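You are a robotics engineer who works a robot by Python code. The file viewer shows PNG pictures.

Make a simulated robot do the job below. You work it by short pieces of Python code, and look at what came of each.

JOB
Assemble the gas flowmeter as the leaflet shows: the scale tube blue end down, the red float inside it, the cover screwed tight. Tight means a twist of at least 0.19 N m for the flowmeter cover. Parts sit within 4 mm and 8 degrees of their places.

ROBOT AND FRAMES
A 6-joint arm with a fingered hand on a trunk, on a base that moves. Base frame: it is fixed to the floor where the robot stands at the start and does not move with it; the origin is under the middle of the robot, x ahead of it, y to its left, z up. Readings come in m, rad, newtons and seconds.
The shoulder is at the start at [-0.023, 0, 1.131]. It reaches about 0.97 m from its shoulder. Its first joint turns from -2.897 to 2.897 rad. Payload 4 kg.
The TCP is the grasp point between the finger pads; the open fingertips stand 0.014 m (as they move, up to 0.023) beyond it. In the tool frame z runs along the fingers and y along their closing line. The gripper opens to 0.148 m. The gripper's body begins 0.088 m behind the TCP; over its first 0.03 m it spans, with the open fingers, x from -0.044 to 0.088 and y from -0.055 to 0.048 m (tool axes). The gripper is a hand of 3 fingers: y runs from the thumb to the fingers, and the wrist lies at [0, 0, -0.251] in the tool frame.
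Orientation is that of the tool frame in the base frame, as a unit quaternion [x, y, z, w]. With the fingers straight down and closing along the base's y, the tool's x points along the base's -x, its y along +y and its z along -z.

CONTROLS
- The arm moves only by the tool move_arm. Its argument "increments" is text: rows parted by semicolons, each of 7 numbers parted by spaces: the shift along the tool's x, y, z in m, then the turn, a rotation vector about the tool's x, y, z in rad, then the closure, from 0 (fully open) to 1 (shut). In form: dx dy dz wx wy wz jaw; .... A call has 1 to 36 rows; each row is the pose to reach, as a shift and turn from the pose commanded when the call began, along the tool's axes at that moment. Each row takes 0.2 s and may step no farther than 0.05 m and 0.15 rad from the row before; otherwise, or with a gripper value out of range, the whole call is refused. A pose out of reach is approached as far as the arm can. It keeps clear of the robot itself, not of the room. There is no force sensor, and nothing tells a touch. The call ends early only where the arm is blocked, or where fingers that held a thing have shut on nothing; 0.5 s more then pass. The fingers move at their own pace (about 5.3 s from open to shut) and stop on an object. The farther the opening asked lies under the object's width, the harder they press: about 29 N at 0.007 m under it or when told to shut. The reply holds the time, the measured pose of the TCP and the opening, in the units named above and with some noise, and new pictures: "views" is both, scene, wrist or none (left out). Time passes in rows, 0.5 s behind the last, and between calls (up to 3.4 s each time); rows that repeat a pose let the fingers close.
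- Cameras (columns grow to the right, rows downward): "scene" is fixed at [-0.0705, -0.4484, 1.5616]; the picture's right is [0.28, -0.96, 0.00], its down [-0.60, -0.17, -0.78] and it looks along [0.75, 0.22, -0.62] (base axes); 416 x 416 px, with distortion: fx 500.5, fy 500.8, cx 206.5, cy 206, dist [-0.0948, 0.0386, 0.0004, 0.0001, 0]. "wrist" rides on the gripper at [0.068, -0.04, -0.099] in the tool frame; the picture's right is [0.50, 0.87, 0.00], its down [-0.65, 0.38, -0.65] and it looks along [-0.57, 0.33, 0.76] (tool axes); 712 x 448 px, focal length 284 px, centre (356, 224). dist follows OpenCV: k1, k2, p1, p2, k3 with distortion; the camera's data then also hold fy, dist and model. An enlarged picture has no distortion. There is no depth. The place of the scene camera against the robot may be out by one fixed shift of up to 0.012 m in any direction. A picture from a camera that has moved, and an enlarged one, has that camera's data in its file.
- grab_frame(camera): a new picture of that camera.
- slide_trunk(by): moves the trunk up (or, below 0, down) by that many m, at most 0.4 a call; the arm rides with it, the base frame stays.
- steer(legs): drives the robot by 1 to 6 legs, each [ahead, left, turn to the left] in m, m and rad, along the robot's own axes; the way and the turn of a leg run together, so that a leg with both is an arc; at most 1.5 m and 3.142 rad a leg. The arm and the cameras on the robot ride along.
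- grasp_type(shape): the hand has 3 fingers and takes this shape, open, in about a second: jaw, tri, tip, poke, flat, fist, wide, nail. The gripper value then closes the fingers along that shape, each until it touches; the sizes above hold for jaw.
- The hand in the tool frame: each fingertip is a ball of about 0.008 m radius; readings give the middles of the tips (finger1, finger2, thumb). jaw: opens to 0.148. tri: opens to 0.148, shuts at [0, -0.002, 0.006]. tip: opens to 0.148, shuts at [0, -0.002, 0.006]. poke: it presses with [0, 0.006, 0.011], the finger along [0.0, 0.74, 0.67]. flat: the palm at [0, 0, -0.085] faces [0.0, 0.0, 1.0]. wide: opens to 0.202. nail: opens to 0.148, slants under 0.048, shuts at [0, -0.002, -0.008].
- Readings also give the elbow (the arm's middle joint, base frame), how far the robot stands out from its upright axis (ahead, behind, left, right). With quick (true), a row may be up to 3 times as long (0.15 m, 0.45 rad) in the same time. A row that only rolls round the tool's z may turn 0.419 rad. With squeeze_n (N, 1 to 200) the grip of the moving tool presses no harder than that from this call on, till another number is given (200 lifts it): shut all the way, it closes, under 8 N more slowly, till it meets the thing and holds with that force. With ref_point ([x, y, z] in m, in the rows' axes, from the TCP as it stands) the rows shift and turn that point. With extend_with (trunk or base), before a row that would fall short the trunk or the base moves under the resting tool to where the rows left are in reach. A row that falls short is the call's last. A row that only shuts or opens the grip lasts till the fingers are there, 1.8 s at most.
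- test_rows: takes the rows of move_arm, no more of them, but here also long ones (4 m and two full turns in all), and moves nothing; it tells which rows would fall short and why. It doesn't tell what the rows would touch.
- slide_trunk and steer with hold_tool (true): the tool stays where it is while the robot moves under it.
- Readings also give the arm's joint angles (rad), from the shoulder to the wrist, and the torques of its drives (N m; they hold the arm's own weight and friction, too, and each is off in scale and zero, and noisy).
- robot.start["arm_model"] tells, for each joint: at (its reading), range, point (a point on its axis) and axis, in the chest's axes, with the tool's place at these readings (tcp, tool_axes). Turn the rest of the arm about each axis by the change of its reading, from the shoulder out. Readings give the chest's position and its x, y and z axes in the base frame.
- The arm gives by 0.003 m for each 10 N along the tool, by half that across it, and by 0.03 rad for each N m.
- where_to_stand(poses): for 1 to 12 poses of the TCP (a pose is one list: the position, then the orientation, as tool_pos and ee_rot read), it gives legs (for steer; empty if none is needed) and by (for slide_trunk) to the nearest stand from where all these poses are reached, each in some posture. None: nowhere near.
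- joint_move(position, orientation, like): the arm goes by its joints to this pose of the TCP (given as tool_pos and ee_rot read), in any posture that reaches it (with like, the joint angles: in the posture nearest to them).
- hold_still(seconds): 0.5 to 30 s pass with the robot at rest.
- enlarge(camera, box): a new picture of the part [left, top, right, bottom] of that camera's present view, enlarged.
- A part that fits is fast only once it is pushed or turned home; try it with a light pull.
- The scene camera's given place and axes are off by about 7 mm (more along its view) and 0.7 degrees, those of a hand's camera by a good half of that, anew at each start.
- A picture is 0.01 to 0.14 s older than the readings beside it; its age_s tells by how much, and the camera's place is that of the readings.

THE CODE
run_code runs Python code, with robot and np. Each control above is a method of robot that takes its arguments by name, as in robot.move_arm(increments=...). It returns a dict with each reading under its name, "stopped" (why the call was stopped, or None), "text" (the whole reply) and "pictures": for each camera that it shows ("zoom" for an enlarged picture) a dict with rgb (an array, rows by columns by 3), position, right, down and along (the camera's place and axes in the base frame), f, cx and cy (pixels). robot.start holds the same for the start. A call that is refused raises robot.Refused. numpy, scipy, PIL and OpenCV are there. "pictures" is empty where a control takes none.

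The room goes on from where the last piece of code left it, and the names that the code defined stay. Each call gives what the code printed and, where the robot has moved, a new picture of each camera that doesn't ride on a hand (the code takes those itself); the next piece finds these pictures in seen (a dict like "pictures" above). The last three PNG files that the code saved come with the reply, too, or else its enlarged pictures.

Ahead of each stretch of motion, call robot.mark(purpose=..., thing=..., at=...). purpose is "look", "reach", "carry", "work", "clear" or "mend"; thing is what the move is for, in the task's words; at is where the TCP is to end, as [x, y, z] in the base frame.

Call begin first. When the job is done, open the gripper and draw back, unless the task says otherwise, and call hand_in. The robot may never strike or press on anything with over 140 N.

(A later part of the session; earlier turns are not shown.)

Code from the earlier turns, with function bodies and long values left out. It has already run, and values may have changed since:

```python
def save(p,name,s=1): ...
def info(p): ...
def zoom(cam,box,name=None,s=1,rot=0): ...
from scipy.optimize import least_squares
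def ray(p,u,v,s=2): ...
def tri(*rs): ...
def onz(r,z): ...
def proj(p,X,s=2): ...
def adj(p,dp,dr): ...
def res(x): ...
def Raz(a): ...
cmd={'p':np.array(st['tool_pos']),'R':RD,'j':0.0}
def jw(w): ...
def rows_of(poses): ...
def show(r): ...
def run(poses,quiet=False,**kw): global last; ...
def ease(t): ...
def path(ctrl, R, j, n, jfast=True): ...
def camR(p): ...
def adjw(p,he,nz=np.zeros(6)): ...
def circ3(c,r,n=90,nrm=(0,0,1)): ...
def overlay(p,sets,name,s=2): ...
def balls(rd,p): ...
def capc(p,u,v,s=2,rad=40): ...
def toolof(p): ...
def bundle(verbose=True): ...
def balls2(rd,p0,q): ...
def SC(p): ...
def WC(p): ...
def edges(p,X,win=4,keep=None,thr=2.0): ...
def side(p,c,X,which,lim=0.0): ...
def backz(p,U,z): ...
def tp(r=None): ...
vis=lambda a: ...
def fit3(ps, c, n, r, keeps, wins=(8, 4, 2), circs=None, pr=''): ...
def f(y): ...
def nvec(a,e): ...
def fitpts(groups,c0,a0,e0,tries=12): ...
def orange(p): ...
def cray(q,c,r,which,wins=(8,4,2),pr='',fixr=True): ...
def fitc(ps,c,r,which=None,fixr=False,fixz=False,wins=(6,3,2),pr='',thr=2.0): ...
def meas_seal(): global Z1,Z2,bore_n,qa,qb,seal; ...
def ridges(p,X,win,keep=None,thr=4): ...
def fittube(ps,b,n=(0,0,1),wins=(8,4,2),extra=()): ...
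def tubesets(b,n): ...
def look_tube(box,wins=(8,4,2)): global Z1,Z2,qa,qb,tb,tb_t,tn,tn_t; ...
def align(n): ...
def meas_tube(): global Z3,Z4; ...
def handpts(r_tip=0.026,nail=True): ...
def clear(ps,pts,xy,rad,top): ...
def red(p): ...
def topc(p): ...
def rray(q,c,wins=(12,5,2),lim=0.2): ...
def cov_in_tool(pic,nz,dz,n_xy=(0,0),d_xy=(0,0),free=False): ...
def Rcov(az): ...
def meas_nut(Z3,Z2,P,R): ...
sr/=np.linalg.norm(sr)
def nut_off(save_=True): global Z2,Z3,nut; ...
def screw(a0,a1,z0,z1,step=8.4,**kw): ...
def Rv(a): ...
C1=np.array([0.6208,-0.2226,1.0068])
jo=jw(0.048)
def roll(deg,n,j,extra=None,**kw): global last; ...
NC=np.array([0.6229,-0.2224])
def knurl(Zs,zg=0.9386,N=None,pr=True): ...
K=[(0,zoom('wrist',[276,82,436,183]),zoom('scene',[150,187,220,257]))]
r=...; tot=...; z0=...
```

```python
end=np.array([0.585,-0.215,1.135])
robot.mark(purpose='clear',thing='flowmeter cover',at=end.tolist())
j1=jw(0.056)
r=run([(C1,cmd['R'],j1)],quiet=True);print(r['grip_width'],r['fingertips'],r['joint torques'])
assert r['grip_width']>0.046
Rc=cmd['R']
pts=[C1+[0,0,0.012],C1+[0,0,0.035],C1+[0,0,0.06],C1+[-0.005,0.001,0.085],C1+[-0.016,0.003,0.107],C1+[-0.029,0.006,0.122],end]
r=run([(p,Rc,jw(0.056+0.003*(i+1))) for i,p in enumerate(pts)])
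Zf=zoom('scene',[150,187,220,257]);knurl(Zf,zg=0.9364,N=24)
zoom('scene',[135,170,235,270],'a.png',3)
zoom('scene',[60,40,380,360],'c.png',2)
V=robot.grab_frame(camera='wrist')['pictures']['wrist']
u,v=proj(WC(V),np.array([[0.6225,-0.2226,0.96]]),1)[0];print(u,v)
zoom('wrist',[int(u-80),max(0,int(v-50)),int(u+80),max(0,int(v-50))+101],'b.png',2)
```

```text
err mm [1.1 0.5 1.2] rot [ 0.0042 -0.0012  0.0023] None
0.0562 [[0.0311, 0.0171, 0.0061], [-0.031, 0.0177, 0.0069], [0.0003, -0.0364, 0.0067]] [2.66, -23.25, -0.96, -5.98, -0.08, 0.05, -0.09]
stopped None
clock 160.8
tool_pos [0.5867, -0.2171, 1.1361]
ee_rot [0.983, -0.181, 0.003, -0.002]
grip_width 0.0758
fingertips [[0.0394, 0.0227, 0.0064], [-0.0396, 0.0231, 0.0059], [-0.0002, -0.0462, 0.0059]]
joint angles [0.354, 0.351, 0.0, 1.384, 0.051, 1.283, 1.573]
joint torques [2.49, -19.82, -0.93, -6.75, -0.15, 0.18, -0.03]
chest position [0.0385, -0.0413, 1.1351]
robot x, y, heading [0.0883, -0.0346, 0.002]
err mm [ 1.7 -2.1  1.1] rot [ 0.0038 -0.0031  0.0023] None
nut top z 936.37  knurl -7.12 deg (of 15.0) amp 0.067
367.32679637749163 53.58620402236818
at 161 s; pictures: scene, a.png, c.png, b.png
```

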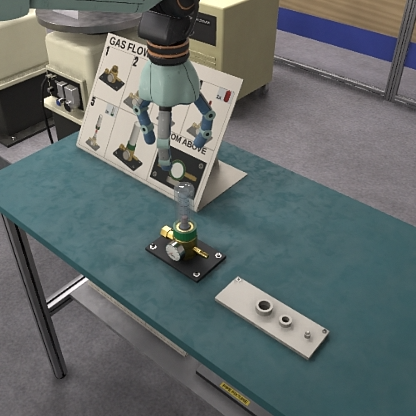

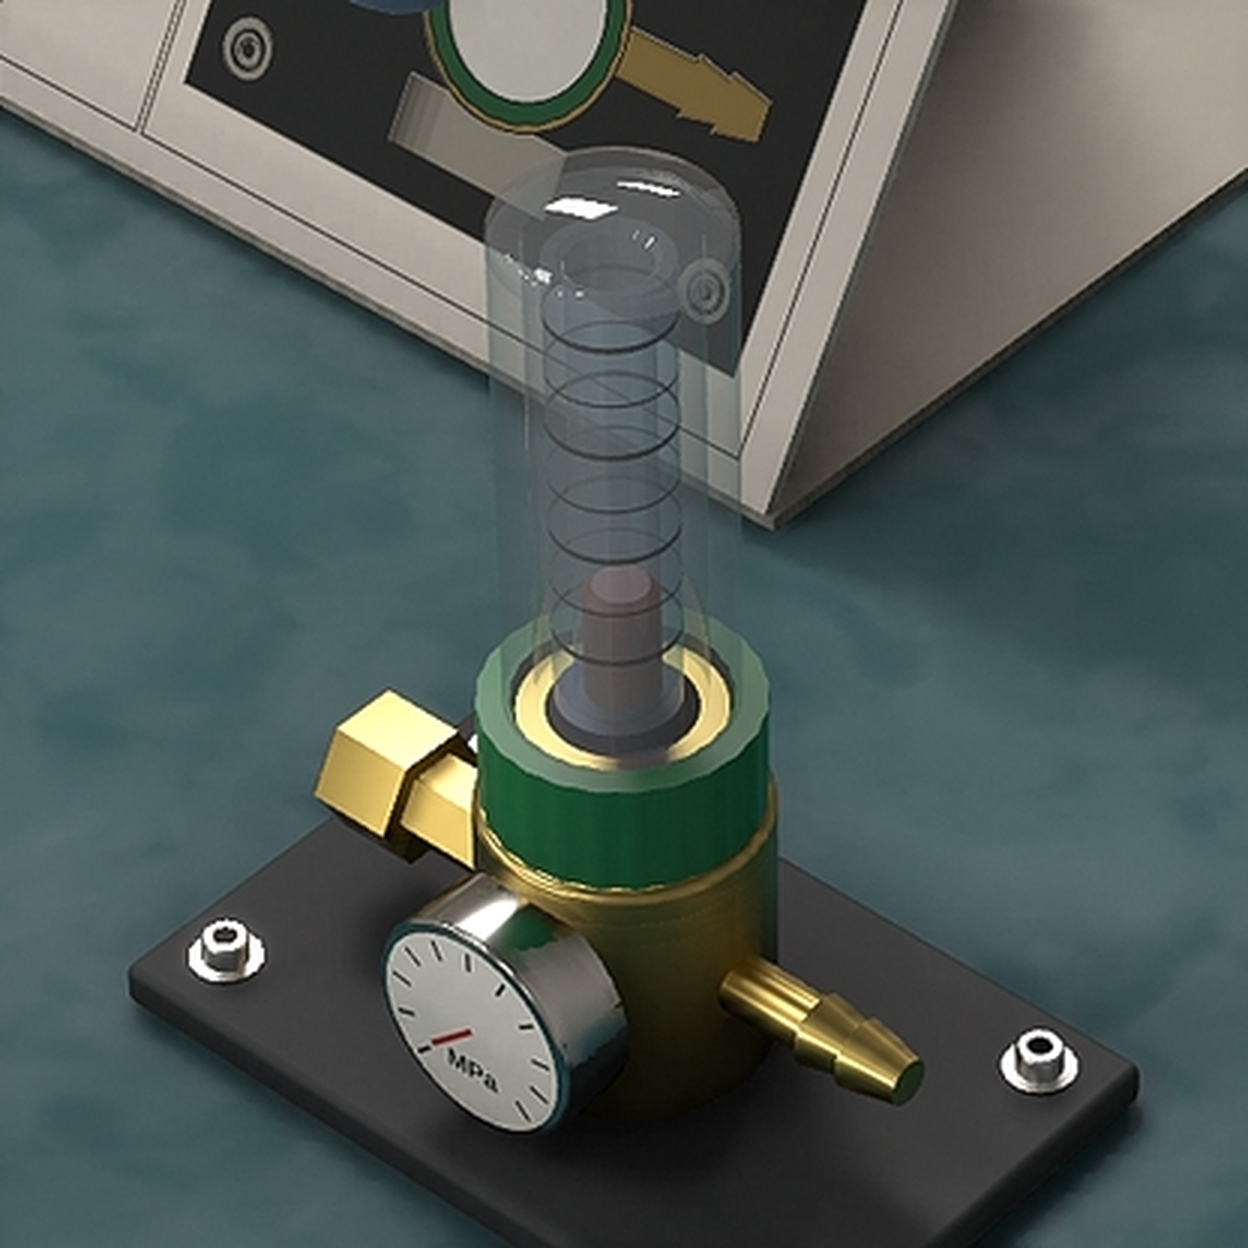

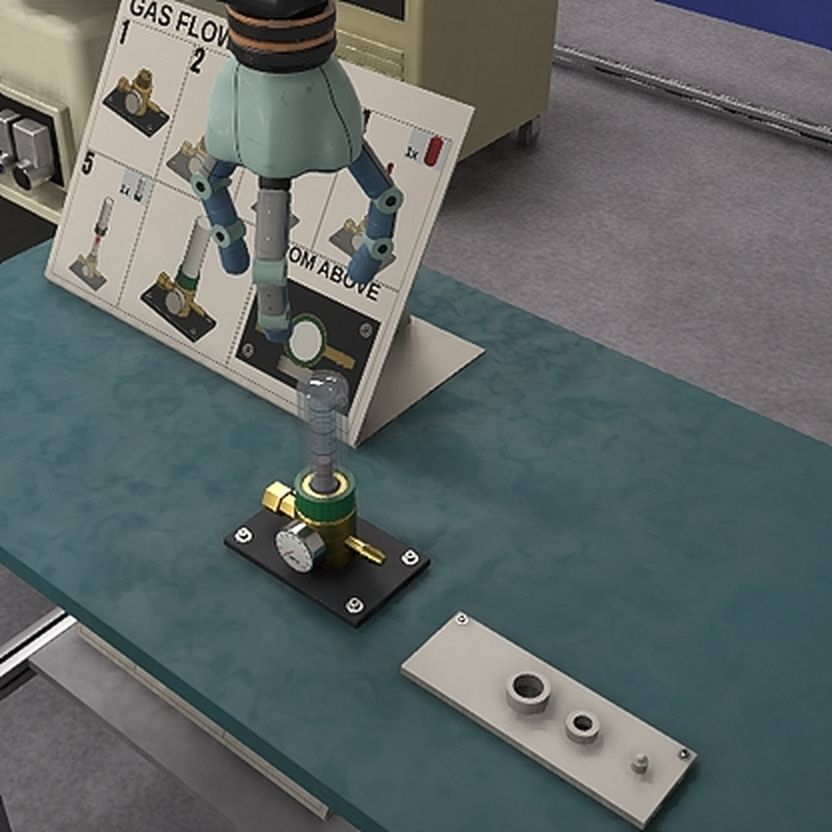

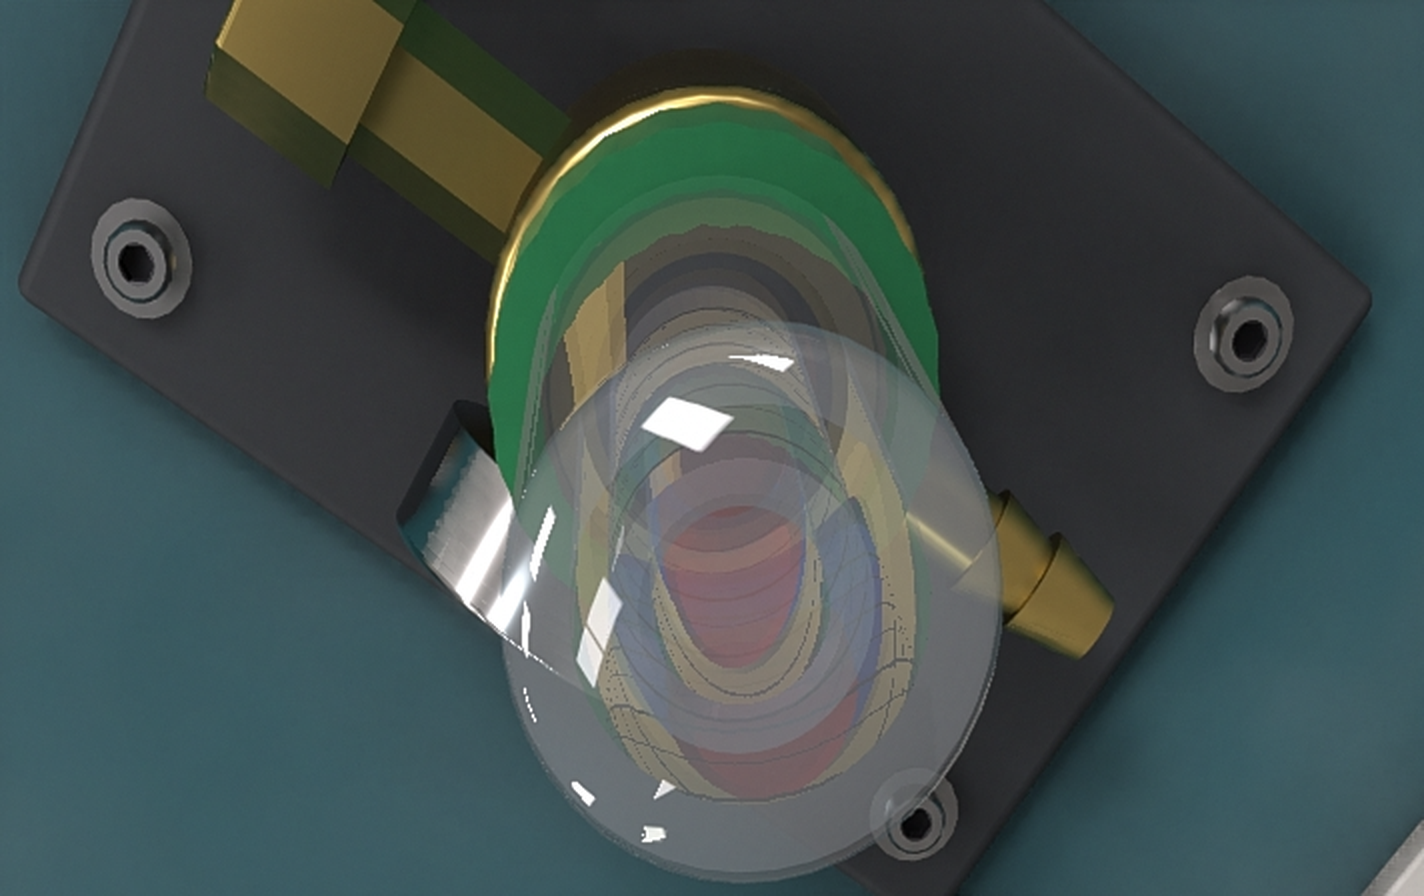

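Request:
hand_in()

```text
Handed in.
```

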